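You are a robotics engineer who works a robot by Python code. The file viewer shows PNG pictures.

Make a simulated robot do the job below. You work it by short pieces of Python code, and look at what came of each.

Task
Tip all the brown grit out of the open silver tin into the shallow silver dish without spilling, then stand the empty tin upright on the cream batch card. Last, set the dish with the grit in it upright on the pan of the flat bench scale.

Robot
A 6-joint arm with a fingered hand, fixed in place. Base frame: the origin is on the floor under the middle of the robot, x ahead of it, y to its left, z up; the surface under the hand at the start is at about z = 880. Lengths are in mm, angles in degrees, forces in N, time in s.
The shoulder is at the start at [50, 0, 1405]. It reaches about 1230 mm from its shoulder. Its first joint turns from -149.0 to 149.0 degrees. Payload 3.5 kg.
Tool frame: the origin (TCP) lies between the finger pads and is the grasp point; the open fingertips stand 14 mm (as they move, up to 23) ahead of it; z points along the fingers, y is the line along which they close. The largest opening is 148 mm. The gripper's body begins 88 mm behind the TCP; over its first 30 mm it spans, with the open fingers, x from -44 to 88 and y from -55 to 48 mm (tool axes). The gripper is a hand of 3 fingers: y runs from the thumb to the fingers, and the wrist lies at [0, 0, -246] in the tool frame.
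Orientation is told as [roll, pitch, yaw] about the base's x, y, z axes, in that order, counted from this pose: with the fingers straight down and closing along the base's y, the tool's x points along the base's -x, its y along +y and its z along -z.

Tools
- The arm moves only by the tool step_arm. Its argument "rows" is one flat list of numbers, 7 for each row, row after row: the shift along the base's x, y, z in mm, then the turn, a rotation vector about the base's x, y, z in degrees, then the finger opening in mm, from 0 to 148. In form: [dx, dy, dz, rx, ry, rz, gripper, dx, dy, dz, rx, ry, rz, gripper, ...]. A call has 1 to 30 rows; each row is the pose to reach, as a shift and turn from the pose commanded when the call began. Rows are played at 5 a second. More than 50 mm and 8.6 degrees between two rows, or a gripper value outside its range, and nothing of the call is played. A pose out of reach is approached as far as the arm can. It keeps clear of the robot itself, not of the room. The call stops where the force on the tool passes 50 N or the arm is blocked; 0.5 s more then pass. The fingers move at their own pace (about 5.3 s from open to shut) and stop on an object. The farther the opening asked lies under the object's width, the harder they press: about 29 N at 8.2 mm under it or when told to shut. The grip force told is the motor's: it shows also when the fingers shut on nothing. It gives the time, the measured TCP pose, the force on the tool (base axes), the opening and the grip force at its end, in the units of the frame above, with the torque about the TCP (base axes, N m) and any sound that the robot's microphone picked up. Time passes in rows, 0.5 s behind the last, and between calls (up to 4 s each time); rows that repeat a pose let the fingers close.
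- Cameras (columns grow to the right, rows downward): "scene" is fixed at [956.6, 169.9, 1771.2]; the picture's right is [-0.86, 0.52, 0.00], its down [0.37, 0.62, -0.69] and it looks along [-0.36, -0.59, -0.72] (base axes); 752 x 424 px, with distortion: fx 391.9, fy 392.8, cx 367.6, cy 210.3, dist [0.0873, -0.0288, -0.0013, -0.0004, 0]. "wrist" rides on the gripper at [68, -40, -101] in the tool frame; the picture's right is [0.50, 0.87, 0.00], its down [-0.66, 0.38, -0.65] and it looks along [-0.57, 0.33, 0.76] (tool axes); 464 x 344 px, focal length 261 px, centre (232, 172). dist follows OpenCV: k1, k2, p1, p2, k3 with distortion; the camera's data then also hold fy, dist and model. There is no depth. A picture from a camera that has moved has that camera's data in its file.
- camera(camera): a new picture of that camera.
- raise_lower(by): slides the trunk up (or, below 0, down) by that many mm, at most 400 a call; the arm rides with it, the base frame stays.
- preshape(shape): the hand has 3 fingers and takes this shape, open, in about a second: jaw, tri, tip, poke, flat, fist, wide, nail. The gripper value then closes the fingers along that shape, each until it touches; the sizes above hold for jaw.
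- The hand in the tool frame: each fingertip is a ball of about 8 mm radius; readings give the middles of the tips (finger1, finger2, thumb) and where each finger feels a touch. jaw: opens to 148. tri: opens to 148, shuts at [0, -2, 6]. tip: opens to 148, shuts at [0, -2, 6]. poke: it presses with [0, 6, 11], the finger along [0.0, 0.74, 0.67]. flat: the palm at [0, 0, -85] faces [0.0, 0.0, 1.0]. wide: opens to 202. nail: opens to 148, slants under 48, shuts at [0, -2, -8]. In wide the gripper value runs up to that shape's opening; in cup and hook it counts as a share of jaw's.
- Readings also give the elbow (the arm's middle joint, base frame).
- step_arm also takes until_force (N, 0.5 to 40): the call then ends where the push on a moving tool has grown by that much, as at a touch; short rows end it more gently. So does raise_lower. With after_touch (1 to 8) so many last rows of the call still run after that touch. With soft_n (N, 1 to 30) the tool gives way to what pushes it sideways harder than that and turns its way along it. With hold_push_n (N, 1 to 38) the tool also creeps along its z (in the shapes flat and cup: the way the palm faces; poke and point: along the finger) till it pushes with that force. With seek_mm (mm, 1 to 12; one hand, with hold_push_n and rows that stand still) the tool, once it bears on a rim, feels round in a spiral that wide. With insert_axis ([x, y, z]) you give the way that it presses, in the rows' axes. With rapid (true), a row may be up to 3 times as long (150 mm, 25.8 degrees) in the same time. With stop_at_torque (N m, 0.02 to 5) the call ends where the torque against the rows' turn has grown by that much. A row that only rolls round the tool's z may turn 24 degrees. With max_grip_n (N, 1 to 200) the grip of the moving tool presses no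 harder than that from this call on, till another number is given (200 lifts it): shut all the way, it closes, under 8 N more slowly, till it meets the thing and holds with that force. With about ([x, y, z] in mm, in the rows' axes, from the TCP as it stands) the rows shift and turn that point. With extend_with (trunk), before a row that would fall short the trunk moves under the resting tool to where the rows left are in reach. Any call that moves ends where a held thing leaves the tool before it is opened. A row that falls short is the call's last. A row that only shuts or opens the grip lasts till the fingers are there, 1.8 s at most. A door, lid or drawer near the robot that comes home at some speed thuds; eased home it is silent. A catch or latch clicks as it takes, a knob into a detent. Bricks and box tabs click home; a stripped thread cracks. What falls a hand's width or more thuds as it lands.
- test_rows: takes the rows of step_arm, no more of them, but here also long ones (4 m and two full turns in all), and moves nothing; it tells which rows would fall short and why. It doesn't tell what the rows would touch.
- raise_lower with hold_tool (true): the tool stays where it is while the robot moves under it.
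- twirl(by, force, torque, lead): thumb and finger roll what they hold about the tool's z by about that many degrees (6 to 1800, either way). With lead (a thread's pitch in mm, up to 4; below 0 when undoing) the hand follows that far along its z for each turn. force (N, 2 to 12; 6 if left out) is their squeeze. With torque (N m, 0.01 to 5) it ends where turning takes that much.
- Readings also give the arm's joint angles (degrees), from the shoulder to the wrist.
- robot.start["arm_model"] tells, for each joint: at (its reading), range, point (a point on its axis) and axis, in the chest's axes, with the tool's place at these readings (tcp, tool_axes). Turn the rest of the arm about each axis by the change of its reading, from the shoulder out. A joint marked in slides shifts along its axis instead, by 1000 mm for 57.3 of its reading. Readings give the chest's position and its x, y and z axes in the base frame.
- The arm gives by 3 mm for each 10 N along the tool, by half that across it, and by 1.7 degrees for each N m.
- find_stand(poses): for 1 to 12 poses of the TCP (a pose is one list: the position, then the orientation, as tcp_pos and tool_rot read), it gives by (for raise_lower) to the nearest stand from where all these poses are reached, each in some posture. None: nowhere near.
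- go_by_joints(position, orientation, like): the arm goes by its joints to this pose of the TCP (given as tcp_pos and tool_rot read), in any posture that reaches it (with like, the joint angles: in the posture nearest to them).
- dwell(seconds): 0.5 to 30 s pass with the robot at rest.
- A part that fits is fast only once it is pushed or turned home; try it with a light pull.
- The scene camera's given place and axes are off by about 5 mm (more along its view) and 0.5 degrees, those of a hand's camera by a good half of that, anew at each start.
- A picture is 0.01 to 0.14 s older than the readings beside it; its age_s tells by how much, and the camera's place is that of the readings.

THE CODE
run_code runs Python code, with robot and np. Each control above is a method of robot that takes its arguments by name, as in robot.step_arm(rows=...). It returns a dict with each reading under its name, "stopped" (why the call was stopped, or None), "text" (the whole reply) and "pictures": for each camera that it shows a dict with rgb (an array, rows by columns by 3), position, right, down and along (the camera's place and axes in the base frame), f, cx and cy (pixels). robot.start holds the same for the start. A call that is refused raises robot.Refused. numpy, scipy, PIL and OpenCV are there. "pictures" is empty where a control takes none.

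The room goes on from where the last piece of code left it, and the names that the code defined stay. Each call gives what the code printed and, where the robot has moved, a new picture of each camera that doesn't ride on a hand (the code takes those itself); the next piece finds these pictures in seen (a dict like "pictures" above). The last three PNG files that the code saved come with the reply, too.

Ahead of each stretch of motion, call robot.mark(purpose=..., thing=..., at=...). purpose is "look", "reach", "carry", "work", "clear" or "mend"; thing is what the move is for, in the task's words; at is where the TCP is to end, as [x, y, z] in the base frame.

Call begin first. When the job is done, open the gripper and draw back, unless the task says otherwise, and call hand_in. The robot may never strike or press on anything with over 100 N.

Request:
begin()

```text
The code runs in /workdir/runs/start0.
time: 0.0
tcp_pos: [421.9, -536.8, 1159.4]
tool_rot: [0.0, -0.1, 0.0]
wrist_force: [-0.3, 0.6, 0.7]
moment: [0.02, -0.02, 0.0]
opening: 147.9
grip_force: 0.0
shape: jaw
fingertips: [[70.7, 41.1, 5.9], [-71.6, 41.0, 7.1], [0.3, -82.4, 5.6]]
joint angles: [55.3, 0.0, 6.1, 6.1, 0.0, -90.0, -145.3]
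elbow: [365.3, -455.9, 1402.6]
trunk travel left (down, up): [-920.0, 50.0]
chest position: [-1.2, -0.7, 1404.6]
chest axes: [[1.0, 0.0, 0.0], [0.0, 1.0, 0.0], [0.0, 0.0, 1.0]]
at 0 s; pictures: scene
```

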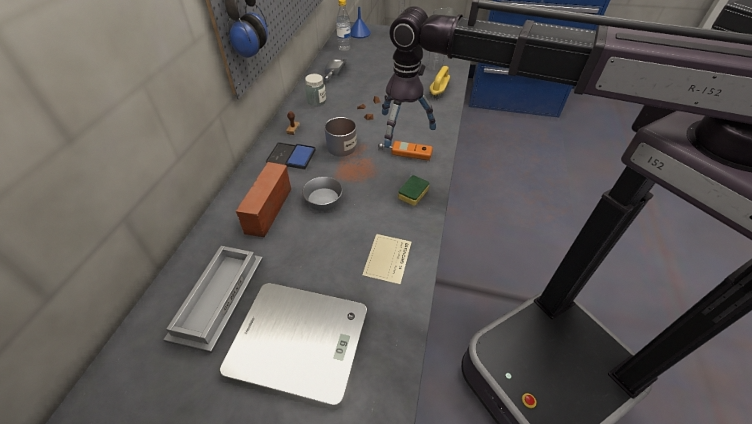

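```python
from PIL import Image
import cv2, json
s=robot.start
print({k:v for k,v in s.items() if k not in('pictures','text')})
p=s['pictures']['scene']
print({k:v for k,v in p.items() if k!='rgb'})
w=robot.camera(camera='wrist')
print({k:v for k,v in w['pictures']['wrist'].items() if k!='rgb'})
Image.fromarray(w['pictures']['wrist']['rgb']).resize((1392,1032),Image.LANCZOS).save('w0.png')
Image.fromarray(p['rgb']).crop((230,70,450,230)).resize((1320,960),Image.LANCZOS).save('s0.png')
Image.fromarray(p['rgb']).crop((150,200,450,424)).resize((1200,896),Image.LANCZOS).save('s1.png')
```

```text
{'stopped': None, 'time': 0.0, 'tcp_pos': [421.9, -536.8, 1159.4], 'tool_rot': [0.0, -0.1, 0.0], 'wrist_force': [-0.3, 0.6, 0.7], 'moment': [0.02, -0.02, 0.0], 'opening': 147.9, 'grip_force': 0.0, 'shape': 'jaw', 'fingertips': [[70.7, 41.1, 5.9], [-71.6, 41.0, 7.1], [0.3, -82.4, 5.6]], 'joint angles': [55.3, 0.0, 6.1, 6.1, 0.0, -90.0, -145.3], 'elbow': [365.3, -455.9, 1402.6], 'trunk travel left (down, up)': [-920.0, 50.0], 'chest position': [-1.2, -0.7, 1404.6], 'chest axes': [[1.0, 0.0, 0.0], [0.0, 1.0, 0.0], [0.0, 0.0, 1.0]], 'arm_model': {'at': [55.27, 0.0, 6.12, 6.12, -0.01, -90.0, -145.27], 'range': [[-147.0, 147.0], [0.0, 0.0], [0.0, 16.0], [0.0, 16.0], [-164.0, 164.0], [-115.0, 115.0], [-172.0, 172.0]], 'point': [[50.1, 0.1, -109.9], [50.1, 0.1, 0.1], [293.2, -350.7, 0.1], [365.5, -454.9, 0.1], [365.5, -454.9, 0.1], [422.5, -537.1, 0.1], [422.4, -537.1, -64.9]], 'axis': [[0.0, 0.0, -1.0], [0.0, 0.0, 0.0], [0.5697, -0.8218, 0.0], [0.5697, -0.8218, 0.0], [0.5697, -0.8218, 0.0], [-0.8218, -0.5697, 0.0002], [-0.0001, -0.0001, -1.0]], 'slides': [False, False, True, True, False, False, False], 'tcp': [422.4, -537.1, -245.6], 'tool_axes': [[-1.0, 0.0, 0.0001], [0.0, 1.0, -0.0001],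 [-0.0001, -0.0001, -1.0]]}}
{'position': array([ 956.6,  169.9, 1771.2]), 'right': array([-0.8551,  0.5184,  0.    ]), 'down': array([ 0.3748,  0.6182, -0.6909]), 'along': array([-0.3582, -0.5908, -0.7229]), 'f': 391.9, 'cx': 367.6, 'cy': 210.3, 'fy': 392.8, 'dist': array([ 0.0873, -0.0288, -0.0013, -0.0004,  0.    ]), 'model': 'radial', 'age_s': 0.094}
{'position': array([ 352. , -576.8, 1260.6]), 'right': array([-5.009e-01,  8.655e-01, -4.000e-04]), 'down': array([0.6545, 0.3791, 0.6541]), 'along': array([ 0.5663,  0.3274, -0.7564]), 'f': 260.8, 'cx': 232.0, 'cy': 172.0, 'age_s': 0.095}
at 0 s; pictures: w0.png, s0.png, s1.png
```

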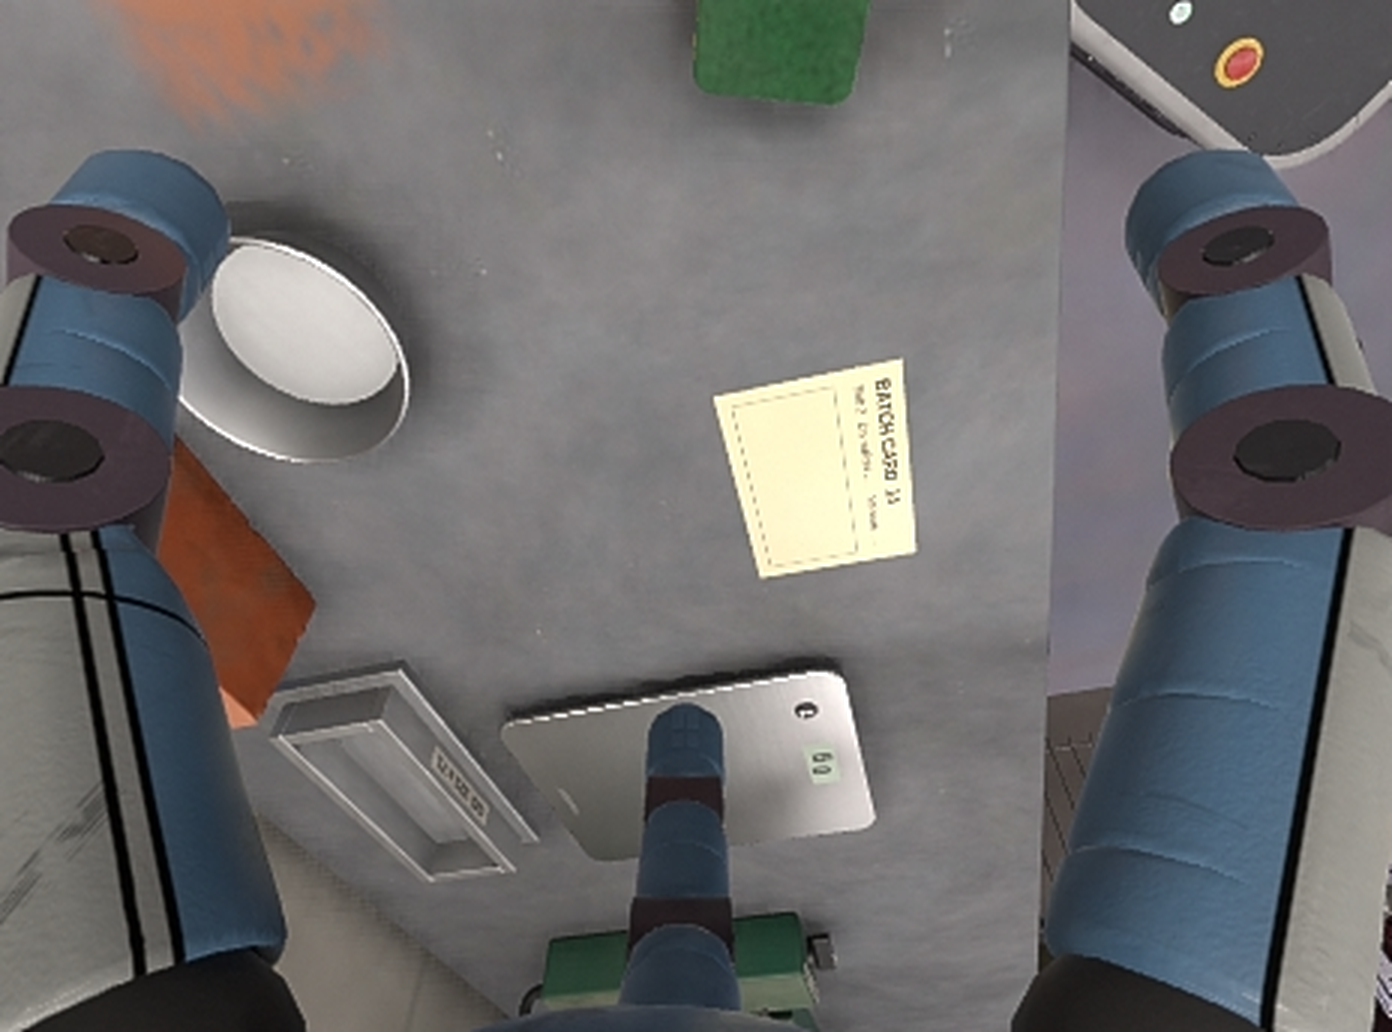

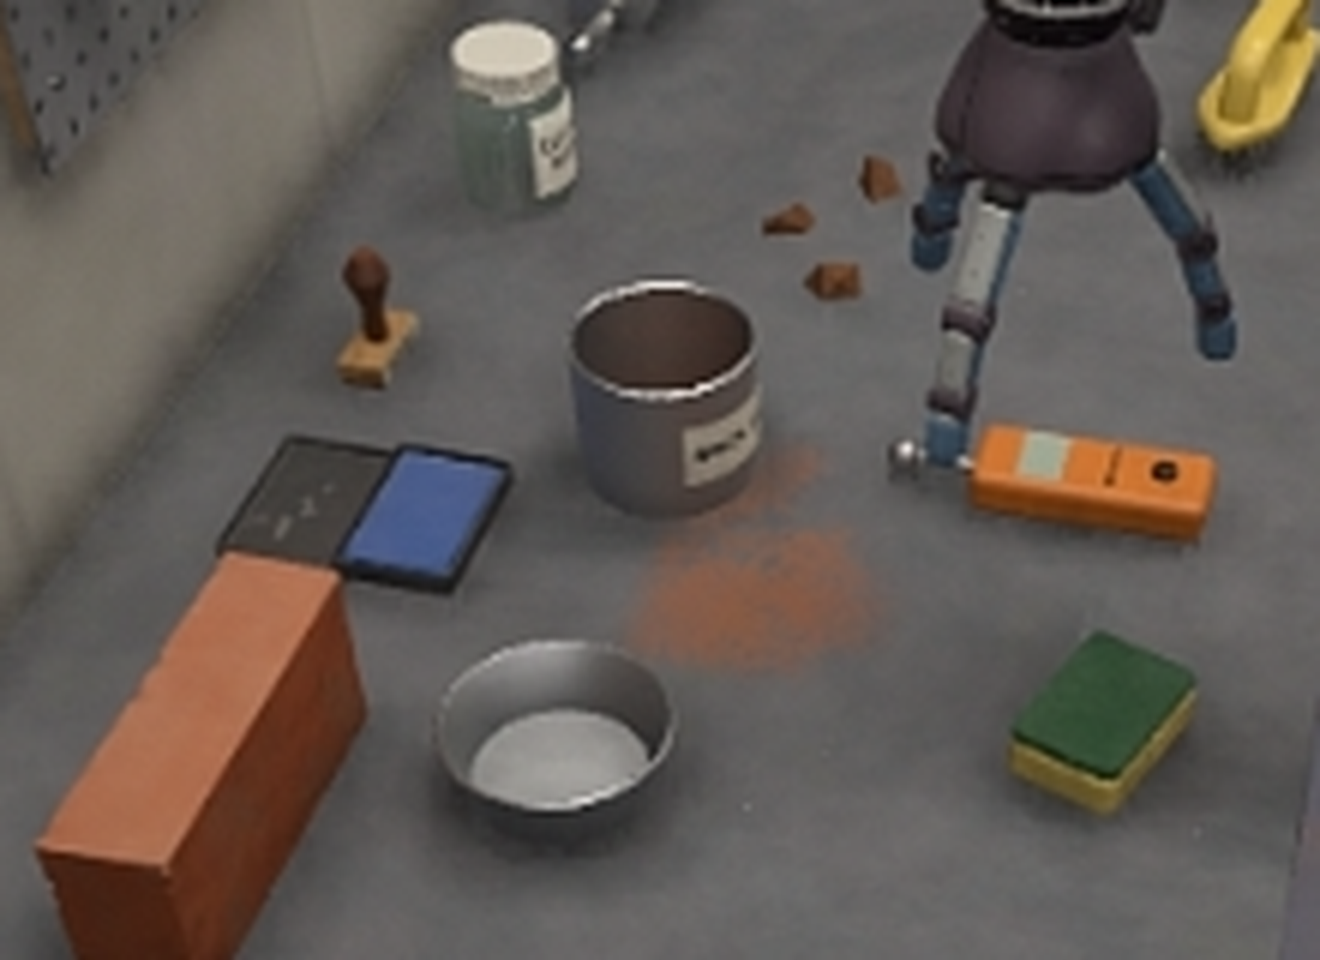

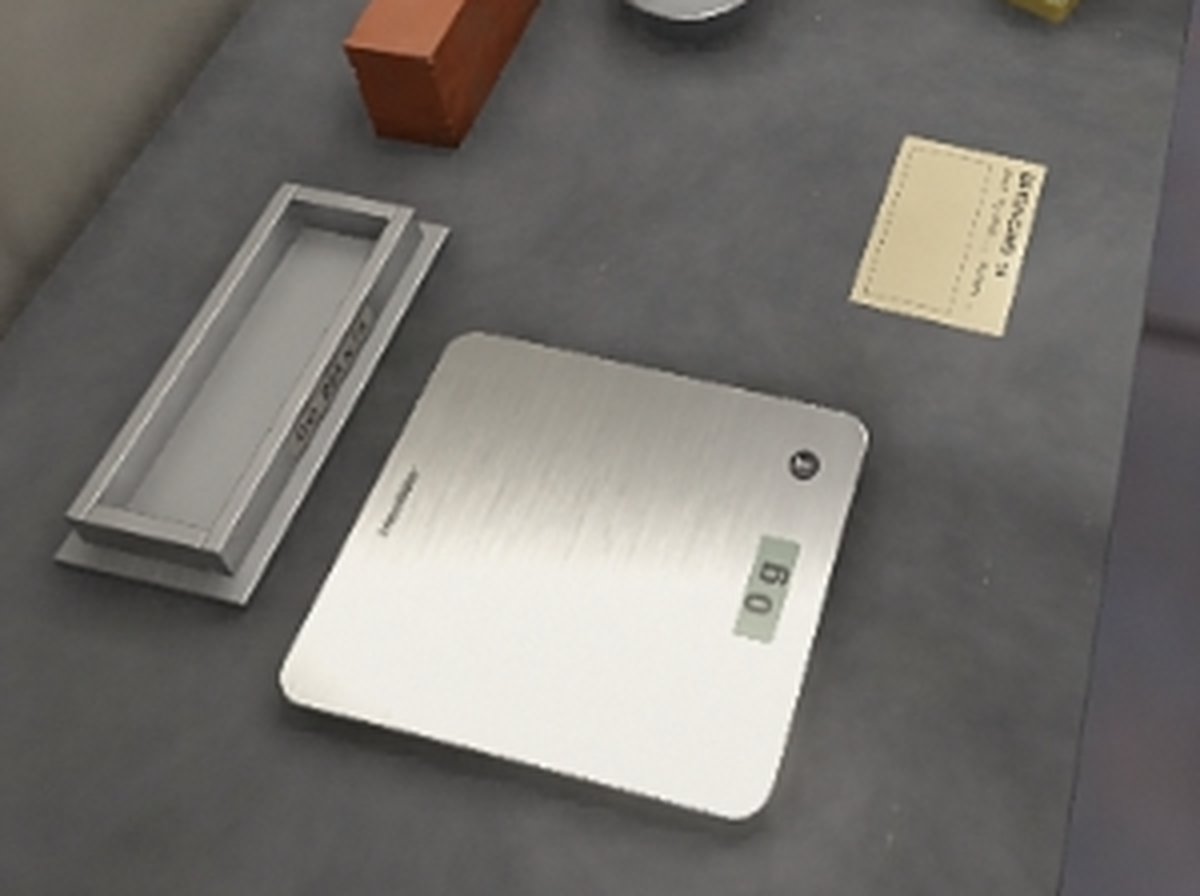

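```python
from scipy.spatial.transform import Rotation as Rot
from scipy.optimize import least_squares
np.set_printoptions(precision=1,suppress=True)
S0=p; W0=w['pictures']['wrist']
def KD(c):
    K=np.array([[c['f'],0,c['cx']],[0,c.get('fy',c['f']),c['cy']],[0,0,1.]])
    return K,np.array(c.get('dist',np.zeros(5)),float)
def ray(c,u,v):
    K,D=KD(c)
    x,y=cv2.undistortPoints(np.array([[[u,v]]],float),K,D)[0,0]
    d=x*np.array(c['right'])+y*np.array(c['down'])+np.array(c['along'])
    return np.array(c['position'],float),d/np.linalg.norm(d)
def onz(c,u,v,z):
    o,d=ray(c,u,v); return o+d*(z-o[2])/d[2]
def proj(c,P):
    K,D=KD(c); P=np.atleast_2d(P).astype(float)
    R=np.array([c['right'],c['down'],c['along']],float)
    Q=(P-np.array(c['position']))@R.T
    return cv2.projectPoints(Q,np.zeros(3),np.zeros(3),K,D)[0][:,0]
def tri(obs):
    A=np.zeros((3,3));b=np.zeros(3);L=[]
    for c,u,v in obs:
        o,d=ray(c,u,v);M=np.eye(3)-np.outer(d,d);A+=M;b+=M@o;L.append((M,o))
    X=np.linalg.solve(A,b);return X,[round(float(np.linalg.norm(M@(X-o))),1) for M,o in L]
s0=lambda x,y:(230+(x+.5)/6-.5,70+(y+.5)/6-.5)
s1=lambda x,y:(150+(x+.5)/4-.5,200+(y+.5)/4-.5)
w0=lambda x,y:((x+.5)/3-.5,(y+.5)/3-.5)
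pairs={'card1':((906,136),(714,396)),'card2':((1047,166),(903,359)),'card3':((1003,336),(916,551)),'card4':((849,298),(761,578)),'btn':((804,465),(806,710)),'disp':((767,589),(822,765)),'mould':((449,227),(402,661)),'mould2':((245,604),(538,841))}
for k,(a,b) in pairs.items():
    print(k,tri([(S0,*s1(*a)),(W0,*w0(*b))]),onz(S0,*s1(*a),880),onz(W0,*w0(*b),880))
for k,a in {'tin bottom front':(665,515),'dish bottom front':(560,840),'brick':(367,715),'sponge':(1110,812),'meter1':(975,510),'meter2':(1200,540),'ball':(905,470),'pad':(455,592),'pad2':(513,475),'stamp':(375,370),'jar':(520,210),'chip':(835,290),'chip2':(790,225),'chip3':(880,190)}.items():
    print(k,onz(S0,*s0(*a),880))
for a in [(415,423),(440,240),(465,100),(48,423),(200,215),(290,95)]:
    print('edge',a,onz(S0,*a,880))
Image.fromarray(p['rgb']).crop((315,108,369,162)).resize((1080,1080),Image.BICUBIC).save('a.png')
Image.fromarray(p['rgb']).crop((296,166,350,220)).resize((1080,1080),Image.BICUBIC).save('b.png')
Image.fromarray(p['rgb']).resize((1504,848),Image.LANCZOS).save('c.png')
```

```text
card1 (array([ 548. , -453.9,  892.2]), [1.0, 1.0]) [ 543.  -463.4  880. ] [ 553.6 -449.2  880. ]
card2 (array([ 477. , -378.2,  892.3]), [0.3, 0.3]) [ 470.1 -385.8  880. ] [ 481.5 -371.8  880. ]
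card3 (array([ 583.9, -277.9,  889.3]), [0.1, 0.1]) [ 580.1 -282.7  880. ] [ 589.6 -270.4  880. ]
card4 (array([ 655.2, -353.8,  891.2]), [1.6, 1.6]) [ 652.5 -361.7  880. ] [ 663. -346.  880.]
btn (array([ 744.8, -255.5,  906.6]), [1.6, 1.6]) [ 739.4 -269.8  880. ] [ 772.8 -230.5  880. ]
disp (array([ 800.5, -199.8,  906.6]), [1.4, 1.4]) [ 796.7 -212.3  880. ] [ 832.8 -170.8  880. ]
mould (array([ 861.2, -539.9,  895.8]), [5.8, 5.8]) [ 861.8 -559.5  880. ] [ 876.1 -534.4  880. ]
mould2 (array([1052.6, -348.8,  900.2]), [2.4, 2.4]) [1056.2 -363.3  880. ] [1088.3 -334.9  880. ]
tin bottom front [ 457.  -843.9  880. ]
dish bottom front [ 633.7 -634.   880. ]
brick [ 681.3 -774.2  880. ]
sponge [ 374.9 -501.1  880. ]
meter1 [ 294.4 -750.9  880. ]
meter2 [ 196.  -657.4  880. ]
ball [ 309.5 -806.   880. ]
pad [ 595.6 -844.1  880. ]
pad2 [ 518.2 -926.   880. ]
stamp [  546.  -1069.5   880. ]
jar [  382.2 -1192.2   880. ]
chip [ 244.7 -995.3  880. ]
chip2 [  230.2 -1079.2   880. ]
chip3 [  152.9 -1084.8   880. ]
edge (415, 423) [743.3   5.  880. ]
edge (440, 240) [ 396.1 -346.   880. ]
edge (465, 100) [-170.9 -895.   880. ]
edge (48, 423) [1366.9 -386.5  880. ]
edge (200, 215) [ 964.6 -807.3  880. ]
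edge (290, 95) [  445.6 -1317.    880. ]
at 0 s; pictures: a.png, b.png, c.png
```

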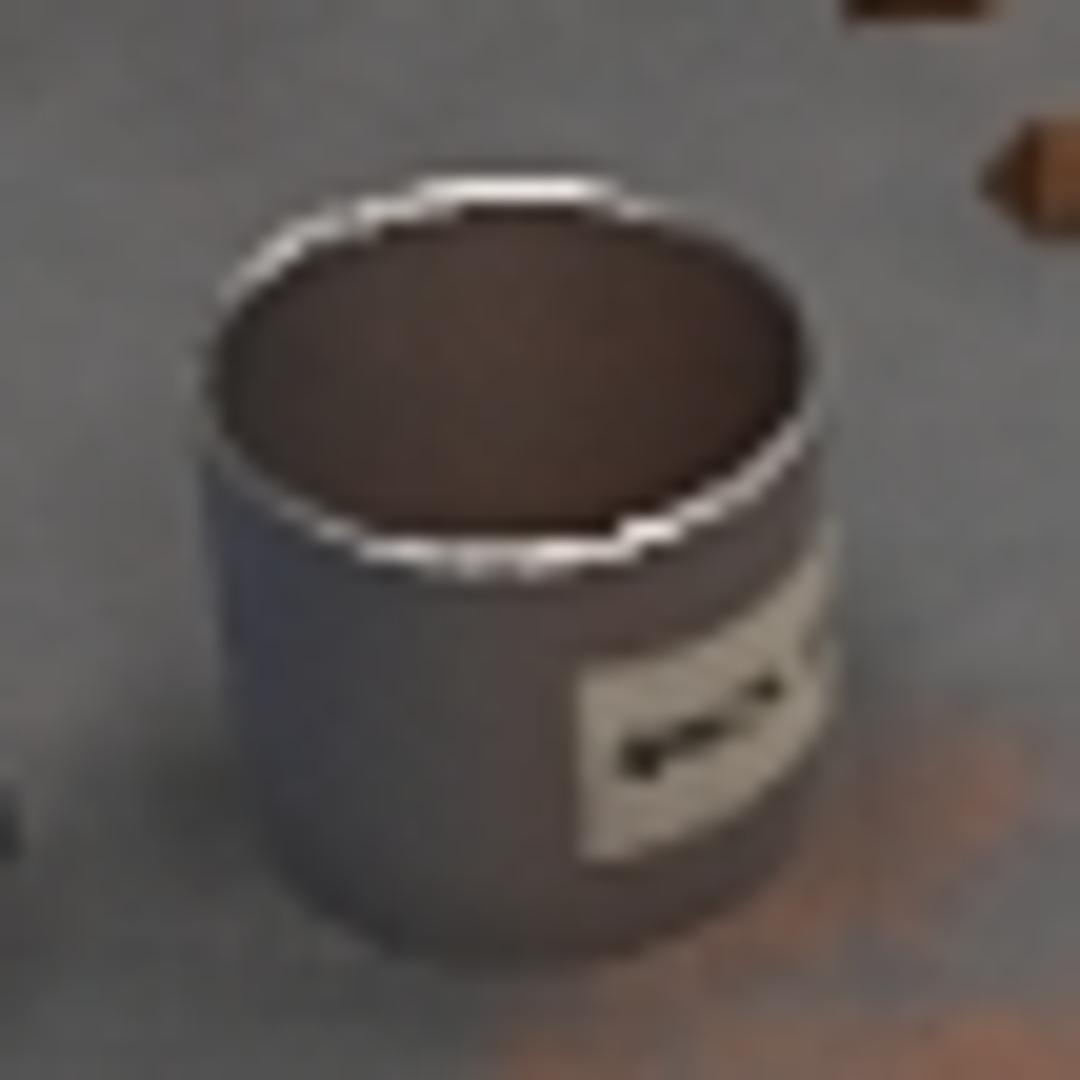

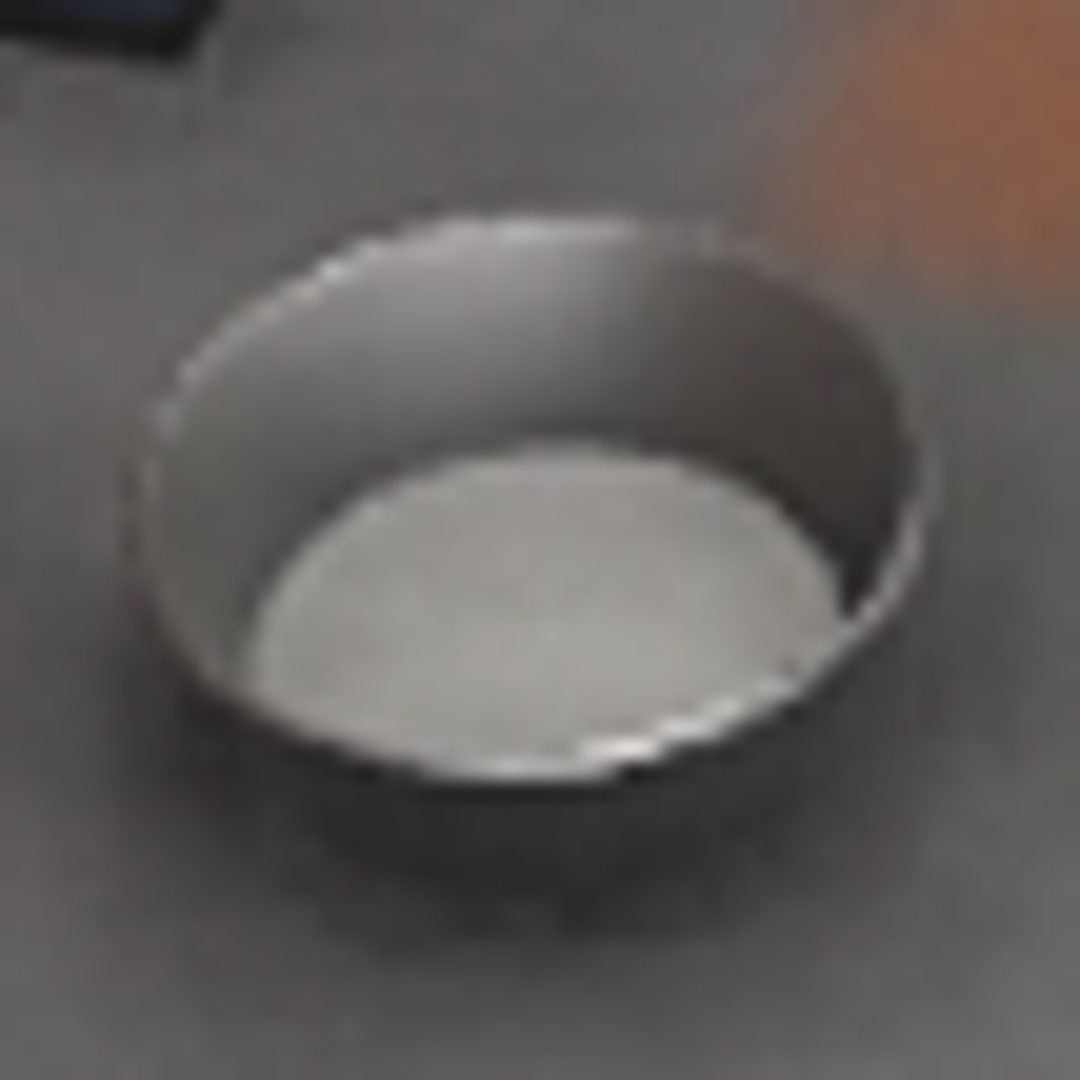

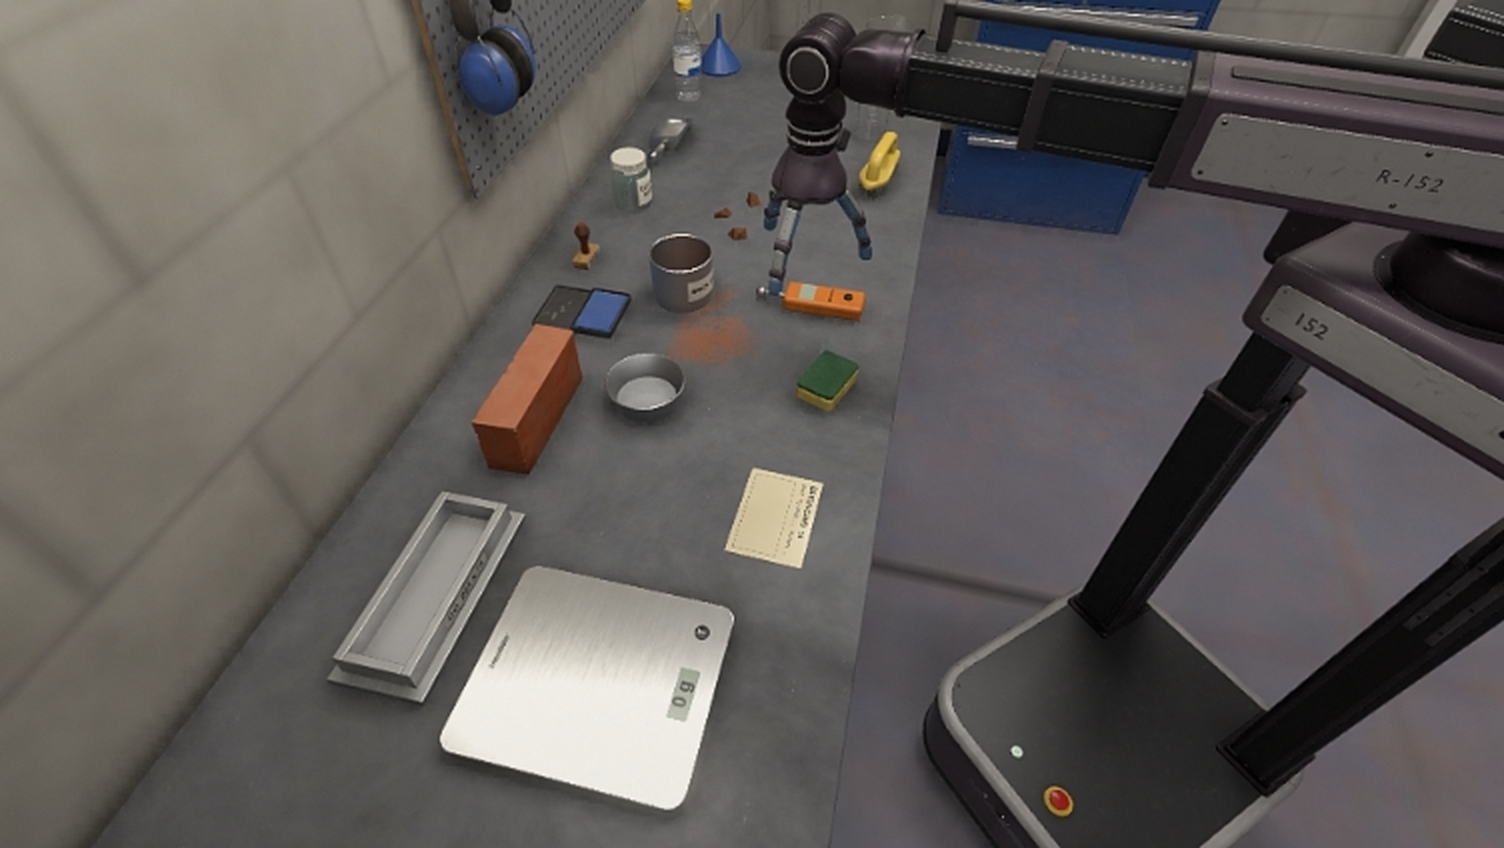

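```python
a_=lambda x,y:(315+(x+.5)/20-.5,108+(y+.5)/20-.5)
b_=lambda x,y:(296+(x+.5)/20-.5,166+(y+.5)/20-.5)
def circ(c,pts,z):
    P=np.array([onz(c,*q,z) for q in pts])[:,:2]
    r=least_squares(lambda v:np.linalg.norm(P-v[:2],axis=1)-v[2],[*P.mean(0),50])
    return r.x,np.abs(r.fun).max().round(1)
tinrim=[a_(*q) for q in [(510,188),(380,210),(280,250),(225,305),(203,380),(225,460),(320,522),(400,552),(500,560),(650,533),(750,480),(805,420),(818,360),(790,290),(720,235),(630,203)]]
tinbot=[a_(*q) for q in [(270,850),(340,915),(430,957),(530,968),(640,945),(740,895),(810,820)]]
drim=[b_(*q) for q in [(540,228),(430,235),(320,280),(210,355),(150,460),(145,540),(200,665),(330,740),(480,772),(620,752),(760,698),(870,615),(925,510),(915,410),(840,305),(700,240)]]
dbot=[b_(*q) for q in [(248,670),(275,590),(350,510),(450,463),(560,445),(690,462),(780,515),(835,595)]]
drimw=[w0(*q) for q in [(240,240),(290,252),(340,281),(380,320),(403,360),(408,395),(395,430),(360,453),(310,461),(260,452),(215,430),(185,402)]]
dbotw=[w0(*q) for q in [(212,285),(225,252),(260,246),(300,260),(398,362),(385,392),(340,404),(290,392),(245,360),(220,322)]]
for z in (880,885,890):
    print(z,'tinbot',circ(S0,tinbot,z),'dbot',circ(S0,dbot,z+2),circ(W0,dbotw,z+2))
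for z in range(960,995,5): print(z,circ(S0,tinrim,z))
for z in range(910,945,5): print(z,circ(S0,drim,z),circ(W0,drimw,z))
# fingertips
R0=np.diag([-1.,1,-1])
def Rtool(rpy): return Rot.from_euler('xyz',rpy,degrees=True).as_matrix()@R0
T=np.array(s['tcp_pos'])+np.array(s['fingertips'])@Rtool(s['tool_rot']).T
print(T,(proj(S0,T)-[230,70]+.5)*6)
print(robot.test_rows(rows=[0,0,-200,0,0,0,148])['text'])
for k,a in {'b1':(228,552),'b2':(340,570),'b3':(168,868),'b4':(38,848)}.items():
    print(k,onz(S0,*s0(*a),985))
print(onz(S0,*s1(458,147),888),onz(S0,*s1(378,138),888))
```

```text
880 tinbot (array([ 430.8, -885.6,   51. ]), np.float64(1.3)) dbot (array([ 610.8, -679.1,   47.5]), np.float64(0.5)) (array([ 625.7, -656.8,   46. ]), np.float64(6.4))
885 tinbot (array([ 433.7, -879.7,   50.8]), np.float64(1.3)) dbot (array([ 612.7, -674.3,   47.2]), np.float64(0.5)) (array([ 622.1, -655.7,   45.3]), np.float64(6.3))
890 tinbot (array([ 436.7, -873.8,   50.5]), np.float64(1.3)) dbot (array([ 614.7, -669.5,   46.9]), np.float64(0.5)) (array([ 618.5, -654.6,   44.7]), np.float64(6.2))
960 (array([ 423.4, -900.6,   56. ]), np.float64(1.7))
965 (array([ 426.7, -894. ,   55.7]), np.float64(1.7))
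970 (array([ 430. , -887.4,   55.3]), np.float64(1.7))
975 (array([ 433.3, -880.8,   55. ]), np.float64(1.7))
980 (array([ 436.6, -874.2,   54.7]), np.float64(1.7))
985 (array([ 439.9, -867.6,   54.3]), np.float64(1.7))
990 (array([ 443.2, -861. ,   54. ]), np.float64(1.7))
910 (array([ 607. , -686.2,   62.7]), np.float64(1.4)) (array([ 631.4, -659.8,   62.7]), np.float64(1.1))
915 (array([ 609. , -681.2,   62.4]), np.float64(1.4)) (array([ 627.4, -658.7,   61.8]), np.float64(1.1))
920 (array([ 611. , -676.3,   62. ]), np.float64(1.4)) (array([ 623.4, -657.5,   60.9]), np.float64(1.1))
925 (array([ 613.1, -671.3,   61.6]), np.float64(1.3)) (array([ 619.4, -656.3,   60. ]), np.float64(1.0))
930 (array([ 615.1, -666.3,   61.3]), np.float64(1.3)) (array([ 615.4, -655.1,   59.1]), np.float64(1.0))
935 (array([ 617.1, -661.3,   60.9]), np.float64(1.3)) (array([ 611.4, -653.9,   58.2]), np.float64(1.0))
940 (array([ 619.2, -656.4,   60.5]), np.float64(1.3)) (array([ 607.5, -652.7,   57.3]), np.float64(1.0))
[[ 351.2 -495.7 1153.4]
 [ 493.5 -495.8 1152.4]
 [ 421.6 -619.2 1153.8]] [[1215.   370. ]
 [ 947.8  474.7]
 [ 932.2  282.8]]
would fall short: row 1 (row 1: the arm can't take that pose from this posture; short by 199.0 mm and 0.0 degrees; the last pose is in reach with the trunk moved by -200.0 mm; with extend_with the robot looks for a place from which the rows are in reach)
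fingertips at the last pose, as now bent (base frame): [[351.0, -496.0, 953.0], [493.0, -496.0, 953.0], [422.0, -619.0, 953.0]]
b1 [ 725.3 -813.8  985. ]
b2 [ 681.5 -770.9  985. ]
b3 [ 831.6 -615.5  985. ]
b4 [ 877.3 -657.8  985. ]
[ 831.2 -618.4  888. ] [ 877.4 -656.6  888. ]
at 0 s; pictures: scene
```

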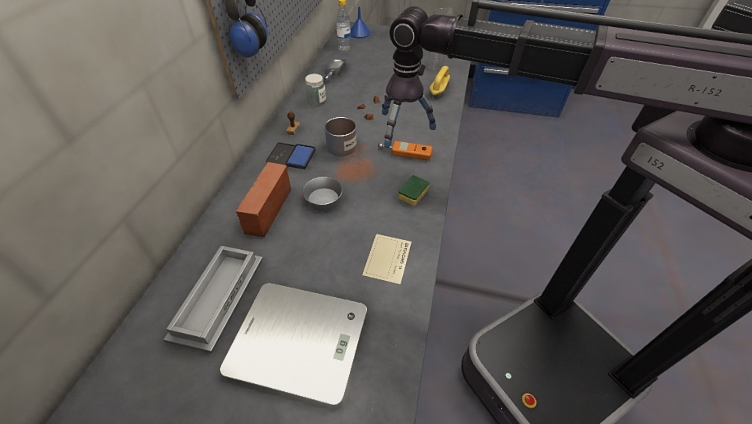

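```python
tcp0=np.array(s['tcp_pos']);Rt0=Rtool(s['tool_rot'])
def onplane_tool(c,u,v,az,off,tcp,Rt):
    o,d=ray(c,u,v);o=Rt.T@(o-tcp);d=Rt.T@d
    e=np.array([np.cos(np.radians(az)),np.sin(np.radians(az)),0]);n=np.array([-e[1],e[0],0])
    sg=np.sign(n@o);t=(sg*off-n@o)/(n@d);X=o+t*d
    return np.array([X@e,X[2],t])
for nm,az,q in [('th dist',-90,(102,245)),('th mid',-90,(50,450)),('f1 dist',30,(1238,245)),('f1 mid',30,(1287,450))]:
    print(nm,[onplane_tool(W0,*w0(*q),az,o,tcp0,Rt0) for o in (8,10,12)])
print('tips in wrist pic',(proj(W0,T)+.5)*3)
def adj(c,v):
    c=dict(c);R=Rot.from_rotvec(np.radians(v[3:6])).as_matrix()
    c['position']=np.array(c['position'])+v[:3]
    for k in('right','down','along'):c[k]=R@np.array(c[k])
    return c
tipobs=[s0(1216,340),s0(945,445),s0(930,250)]
cardk=['card1','card2','card3','card4']
def res(v):
    Sc=adj(S0,v[:6]);Wc=adj(W0,v[6:12]);z=v[12]
    r=list(v[:3]/5)+list(v[3:6]/.5)+list(v[6:9]/3)+list(v[9:12]/.3)+[(z-880)/5]
    r+=list(((proj(Sc,T)-tipobs)/.8).ravel())
    for k in cardk:
        a,b=pairs[k];r+=list((onz(Sc,*s1(*a),z)-onz(Wc,*w0(*b),z))[:2]/1.5)
    r+=list((circ(Sc,drim,v[13])[0]-circ(Wc,drimw,v[13])[0])/1.)
    return r
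o=least_squares(res,[0]*12+[880,920],diff_step=None,x_scale=1.,jac='3-point');print(o.x.round(2).tolist(),o.cost)
Sc=adj(S0,o.x[:6]);Wc=adj(W0,o.x[6:12]);ZT=o.x[12]
print('dish',circ(Sc,drim,o.x[13]),circ(Sc,dbot,ZT+2),'tinbot',circ(Sc,tinbot,ZT))
for z in range(960,990,5): print(z,circ(Sc,tinrim,z))
for nm,az,qs in [('f1',30,[(1145,170),(1195,245),(1211,308),(1216,340)]),('f2',150,[(1003,195),(967,322),(950,402),(945,445)])]:
    print(nm,[onplane_tool(Sc,*s0(*q),az,0,tcp0,Rt0)[:2] for q in qs])
Image.fromarray(p['rgb']).crop((370,0,520,160)).resize((1050,1120),Image.BICUBIC).save('a.png')
for dz in (3,10,30): print(robot.test_rows(rows=[0,0,-dz,0,0,0,148])['text'])
```

```text
th dist [array([ 79.8, -16.7, 112.1]), array([ 78.5, -19.4, 108.4]), array([ 77.2, -22.2, 104.8])]
th mid [array([ 68.1, -46.9,  87. ]), array([ 67.2, -48.7,  84.1]), array([ 66.3, -50.4,  81.3])]
f1 dist [array([ 76.9, -12.7, 113.9]), array([ 75.7, -15.6, 110.2]), array([ 74.5, -18.5, 106.5])]
f1 mid [array([ 65.4, -44.9,  87.1]), array([ 64.6, -46.7,  84.3]), array([ 63.8, -48.6,  81.5])]
tips in wrist pic [[1213.   226.3]
 [ 694.5  735.7]
 [ 171.2  220.4]]
[0.07, 1.54, -2.85, 0.49, -0.21, 0.07, -0.8, 0.91, -0.53, 0.02, 0.15, -0.05, 880.31, 920.71] 2.415566827378995
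dish (array([ 620.1, -656.2,   60.8]), np.float64(1.2)) (array([ 619.8, -659.1,   46.9]), np.float64(0.5)) tinbot (array([ 443.2, -861.5,   50.4]), np.float64(1.2))
960 (array([ 436.7, -874.8,   54.7]), np.float64(1.3))
965 (array([ 439.9, -868.3,   54.4]), np.float64(1.3))
970 (array([ 443.2, -861.8,   54. ]), np.float64(1.3))
975 (array([ 446.4, -855.4,   53.7]), np.float64(1.3))
980 (array([ 449.6, -848.9,   53.4]), np.float64(1.3))
985 (array([ 452.8, -842.4,   53. ]), np.float64(1.3))
f1 [array([ 41.9, -78.3]), array([ 67.2, -42.3]), array([ 78. , -10.7]), array([82.4,  6. ])]
f2 [array([ 41.2, -89.4]), array([ 69.1, -46.1]), array([ 81.6, -14.4]), array([84.5,  5.8])]
every row is in reach
fingertips at the last pose, as now bent (base frame): [[351.0, -496.0, 1150.0], [493.0, -496.0, 1150.0], [422.0, -619.0, 1150.0]]
would fall short: row 1 (row 1: the arm can't take that pose from this posture; short by 10.0 mm and 0.0 degrees; no clear posture reaches the last pose from here; with extend_with the robot looks for a place from which the rows are in reach)
fingertips at the last pose, as now bent (base frame): [[351.0, -496.0, 1143.0], [493.0, -496.0, 1143.0], [422.0, -619.0, 1143.0]]
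would fall short: row 1 (row 1: the arm can't take that pose from this posture; short by 30.0 mm and 0.0 degrees; no clear posture reaches the last pose from here; with extend_with the robot looks for a place from which the rows are in reach)
fingertips at the last pose, as now bent (base frame): [[351.0, -496.0, 1123.0], [493.0, -496.0, 1123.0], [422.0, -619.0, 1123.0]]
at 0 s; pictures: scene, a.png
```

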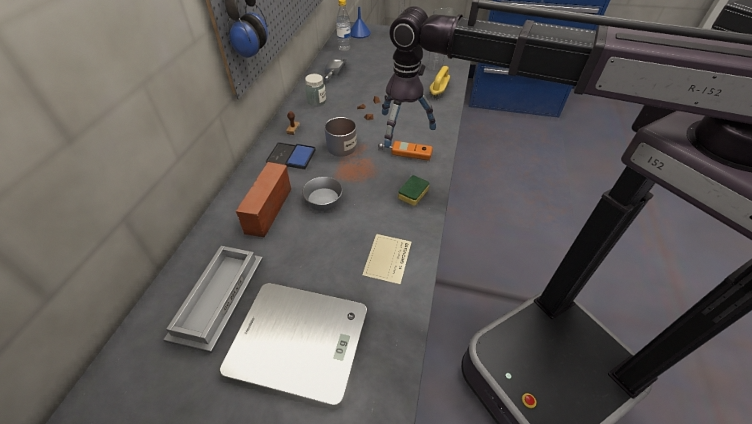

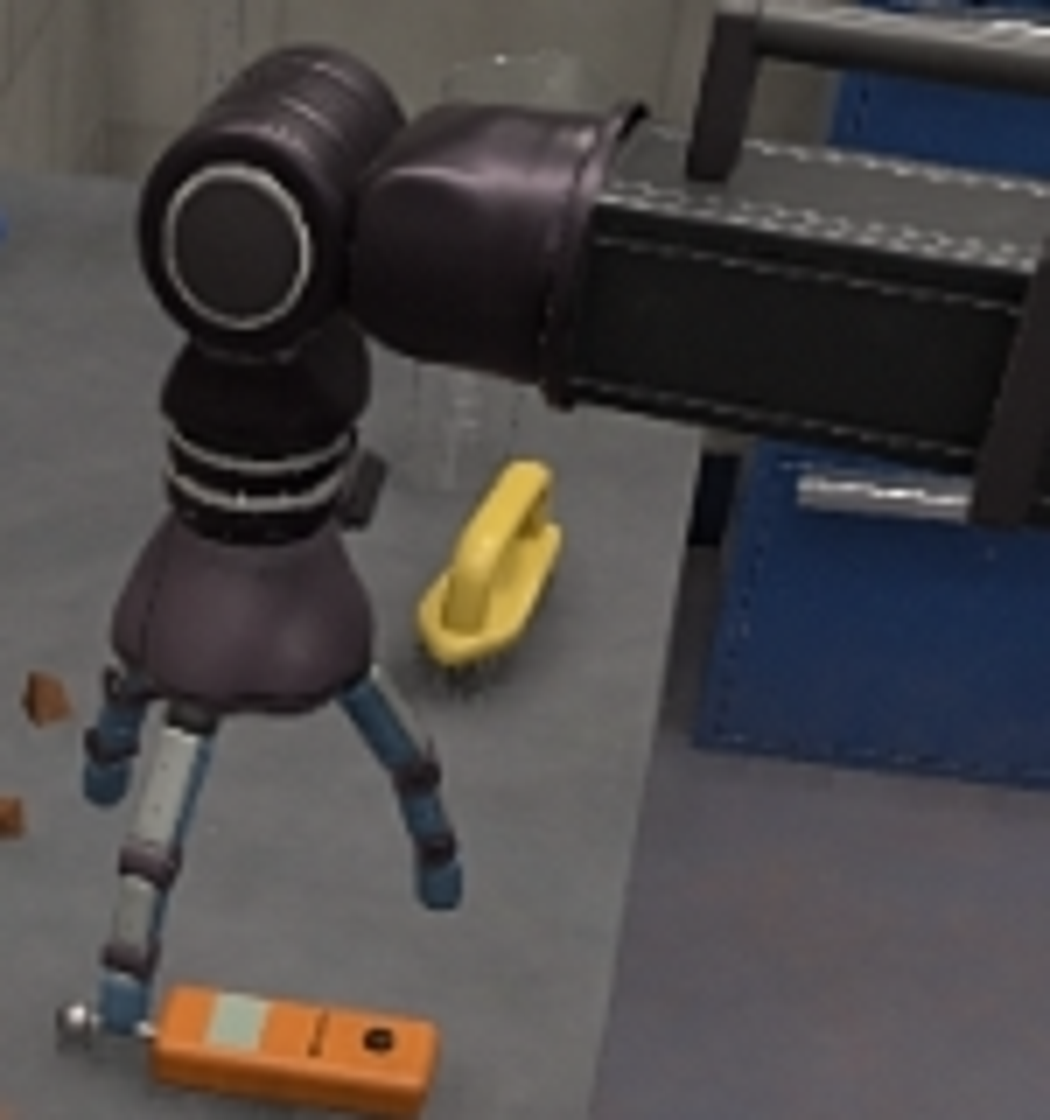

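```python
def topview(c,z,x0=200,x1=1100,y0=-1100,y1=-50,sc=1.):
    xs=np.arange(x0,x1,1/sc);ys=np.arange(y1,y0,-1/sc)
    X,Y=np.meshgrid(xs,ys);P=np.stack([X.ravel(),Y.ravel(),np.full(X.size,z)],1)
    R=np.array([c['right'],c['down'],c['along']]);Q=(P-c['position'])@R.T
    x=Q[:,0]/Q[:,2];y=Q[:,1]/Q[:,2];K,D=KD(c);r2=x*x+y*y;k=1+D[0]*r2+D[1]*r2*r2
    u=K[0,0]*(x*k+2*D[2]*x*y+D[3]*(r2+2*x*x))+K[0,2];v=K[1,1]*(y*k+D[2]*(r2+2*y*y)+2*D[3]*x*y)+K[1,2]
    im=cv2.remap(c['rgb'],u.reshape(X.shape).astype('f4'),v.reshape(X.shape).astype('f4'),cv2.INTER_CUBIC)
    for gx in range((x0//100+1)*100,x1,100):
        cv2.line(im,(int((gx-x0)*sc),0),(int((gx-x0)*sc),im.shape[0]),(0,160,160),1);cv2.putText(im,str(gx),(int((gx-x0)*sc)+2,14),0,.45,(255,255,0))
    for gy in range((y0//100+1)*100,y1,100):
        cv2.line(im,(0,int((y1-gy)*sc)),(im.shape[1],int((y1-gy)*sc)),(0,160,160),1);cv2.putText(im,str(gy),(2,int((y1-gy)*sc)-2),0,.45,(255,255,0))
    return im
Image.fromarray(topview(Sc,880)).save('top.png')
LW=245.6
cmd={'p':np.array([421.9,-536.8,1159.4]),'R':R0.copy(),'g':148}
Rz=lambda a:Rot.from_euler('z',a,degrees=True).as_matrix()
Rx=lambda a:Rot.from_euler('x',a,degrees=True).as_matrix()
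def Rhand(az,lean): return Rz(az-90)@Rx(lean)@R0   # tool z leans toward az by lean
def wrist(p,R): return p-LW*R[:,2]
def mkrows(poses,gs=None):
    rows=[]
    for i,(P,R) in enumerate(poses):
        rows+=list(P-cmd['p'])+list(Rot.from_matrix(R@cmd['R'].T).as_rotvec(degrees=True))+[cmd['g'] if gs is None else gs[i]]
    return [float(x) for x in rows]
def ease(n):
    t=np.arange(1,n+1)/n;return (1-np.cos(np.pi*t))/2
def path(xy,R1,n):
    W=wrist(cmd['p'],cmd['R']);rv=Rot.from_matrix(R1@cmd['R'].T).as_rotvec();out=[]
    for e in ease(n):
        R=Rot.from_rotvec(rv*e).as_matrix()@cmd['R']
        q=cmd['p'][:2]+(np.array(xy)-cmd['p'][:2])*e
        out.append((np.array([*q,W[2]+LW*R[2,2]]),R))
    return out
def show(r): print(r['text'])
def play(poses,gs=None,**k):
    r=robot.step_arm(rows=mkrows(poses,gs),**k)
    if r['stopped']: print('STOPPED',r['stopped']);cmd['p']=np.array(r['tcp_pos']);cmd['R']=Rtool(r['tool_rot'])
    else: cmd['p'],cmd['R']=poses[-1][0].copy(),poses[-1][1].copy()
    if gs is not None: cmd['g']=gs[-1]
    return r
def lift(by,**k):
    r=robot.raise_lower(by=float(by),**k)
    if r['stopped']: print('STOPPED',r['stopped']);cmd['p'][2]=r['tcp_pos'][2]
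    else: cmd['p']=cmd['p']+[0,0,by]
    return r
TH=23;AZ=30
def grasp_tcp(c,ztop,az,th,depth,Rc=61):
    ct,st=np.cos(np.radians(th)),np.sin(np.radians(th))
    r=Rc*(3*ct)/((1.5*ct)**2+.75);d=1.5*r*ct
    cu=(2*(d-Rc)-Rc)/3-12*st;cz=-depth-.5*r*st+12*ct
    return np.array([c[0]+cu*np.cos(np.radians(az)),c[1]+cu*np.sin(np.radians(az)),ztop+cz]),r
G,r_=grasp_tcp((443.2,-861.6),970,AZ,TH,12);print(G,r_,Rhand(AZ,TH)[:,2])
P1=path(G[:2],Rhand(AZ,TH),14)
show(robot.test_rows(rows=mkrows(P1)))
```

```text
[ 436.9 -865.3  956.7] 63.411624324224036 [ 0.3  0.2 -0.9]
every row is in reach
fingertips at the last pose, as now bent (base frame): [[437.0, -784.0, 1189.0], [508.0, -907.0, 1189.0], [374.0, -902.0, 1141.0]]
at 0 s; pictures: scene, top.png
```

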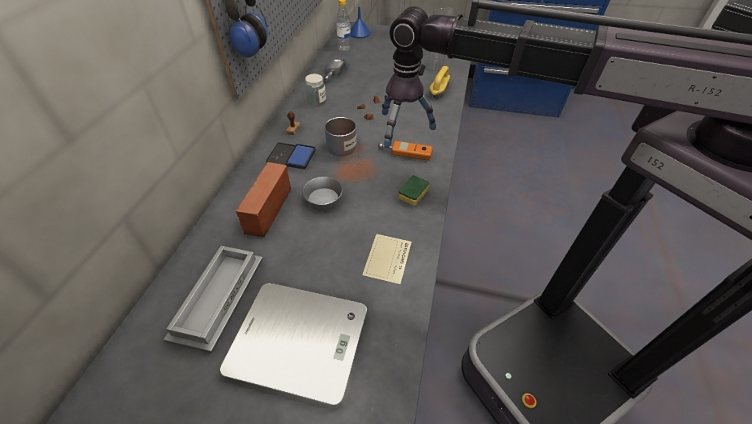

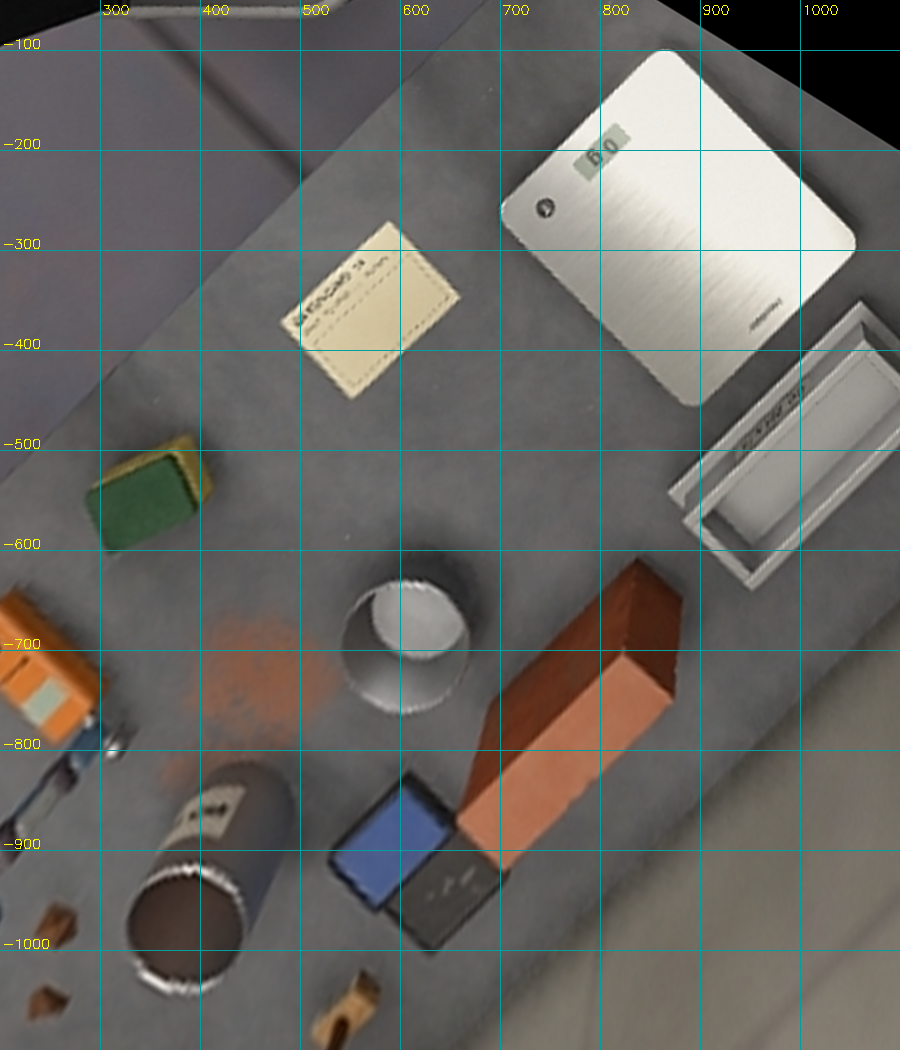

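```python
robot.mark(purpose='reach',thing='open silver tin',at=[float(x) for x in G])
r=play(P1);show(r)
def wcam(name=None,sc=3):
    c=robot.camera(camera='wrist')['pictures']['wrist']
    if name: Image.fromarray(c['rgb']).resize((464*sc,344*sc),Image.LANCZOS).save(name)
    return c
W1=wcam('w1.png')
r=lift(-140);show(r)
W2=wcam('w2.png')
```

```text
time: 3.3
tcp_pos: [437.8, -865.2, 1178.4]
tool_rot: [23.0, 0.1, -59.8]
wrist_force: [0.1, -0.4, 0.5]
moment: [0.01, -0.04, 0.02]
opening: 147.9
grip_force: 0.0
shape: jaw
fingertips: [[70.7, 41.1, 5.9], [-71.6, 41.0, 7.1], [0.3, -82.4, 5.6]]
joint angles: [71.5, 0.0, 15.0, 15.0, 22.6, -94.7, -100.7]
elbow: [321.7, -817.6, 1403.4]
joints allow a turn about the tool's z of: [270.0, -70.0]
trunk travel left (down, up): [-920.0, 50.0]
chest position: [-1.2, -0.8, 1404.6]
chest axes: [[1.0, 0.0, 0.0], [0.0, 1.0, 0.0001], [0.0, -0.0001, 1.0]]
time: 5.4
tcp_pos: [438.4, -865.0, 1038.8]
tool_rot: [23.0, 0.1, -59.8]
wrist_force: [0.3, 0.5, -0.4]
moment: [-0.04, 0.05, -0.02]
opening: 147.9
grip_force: 0.1
shape: jaw
fingertips: [[70.7, 41.1, 5.9], [-71.6, 41.0, 7.1], [0.3, -82.4, 5.6]]
joint angles: [71.5, 0.0, 15.0, 15.0, 22.6, -94.6, -100.7]
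elbow: [323.7, -820.2, 1263.2]
trunk travel left (down, up): [-780.0, 190.0]
chest position: [0.1, 0.2, 1264.7]
chest axes: [[1.0, 0.0, 0.0], [0.0, 1.0, 0.0001], [0.0, -0.0001, 1.0]]
at 5 s; pictures: scene, w1.png, w2.png
```

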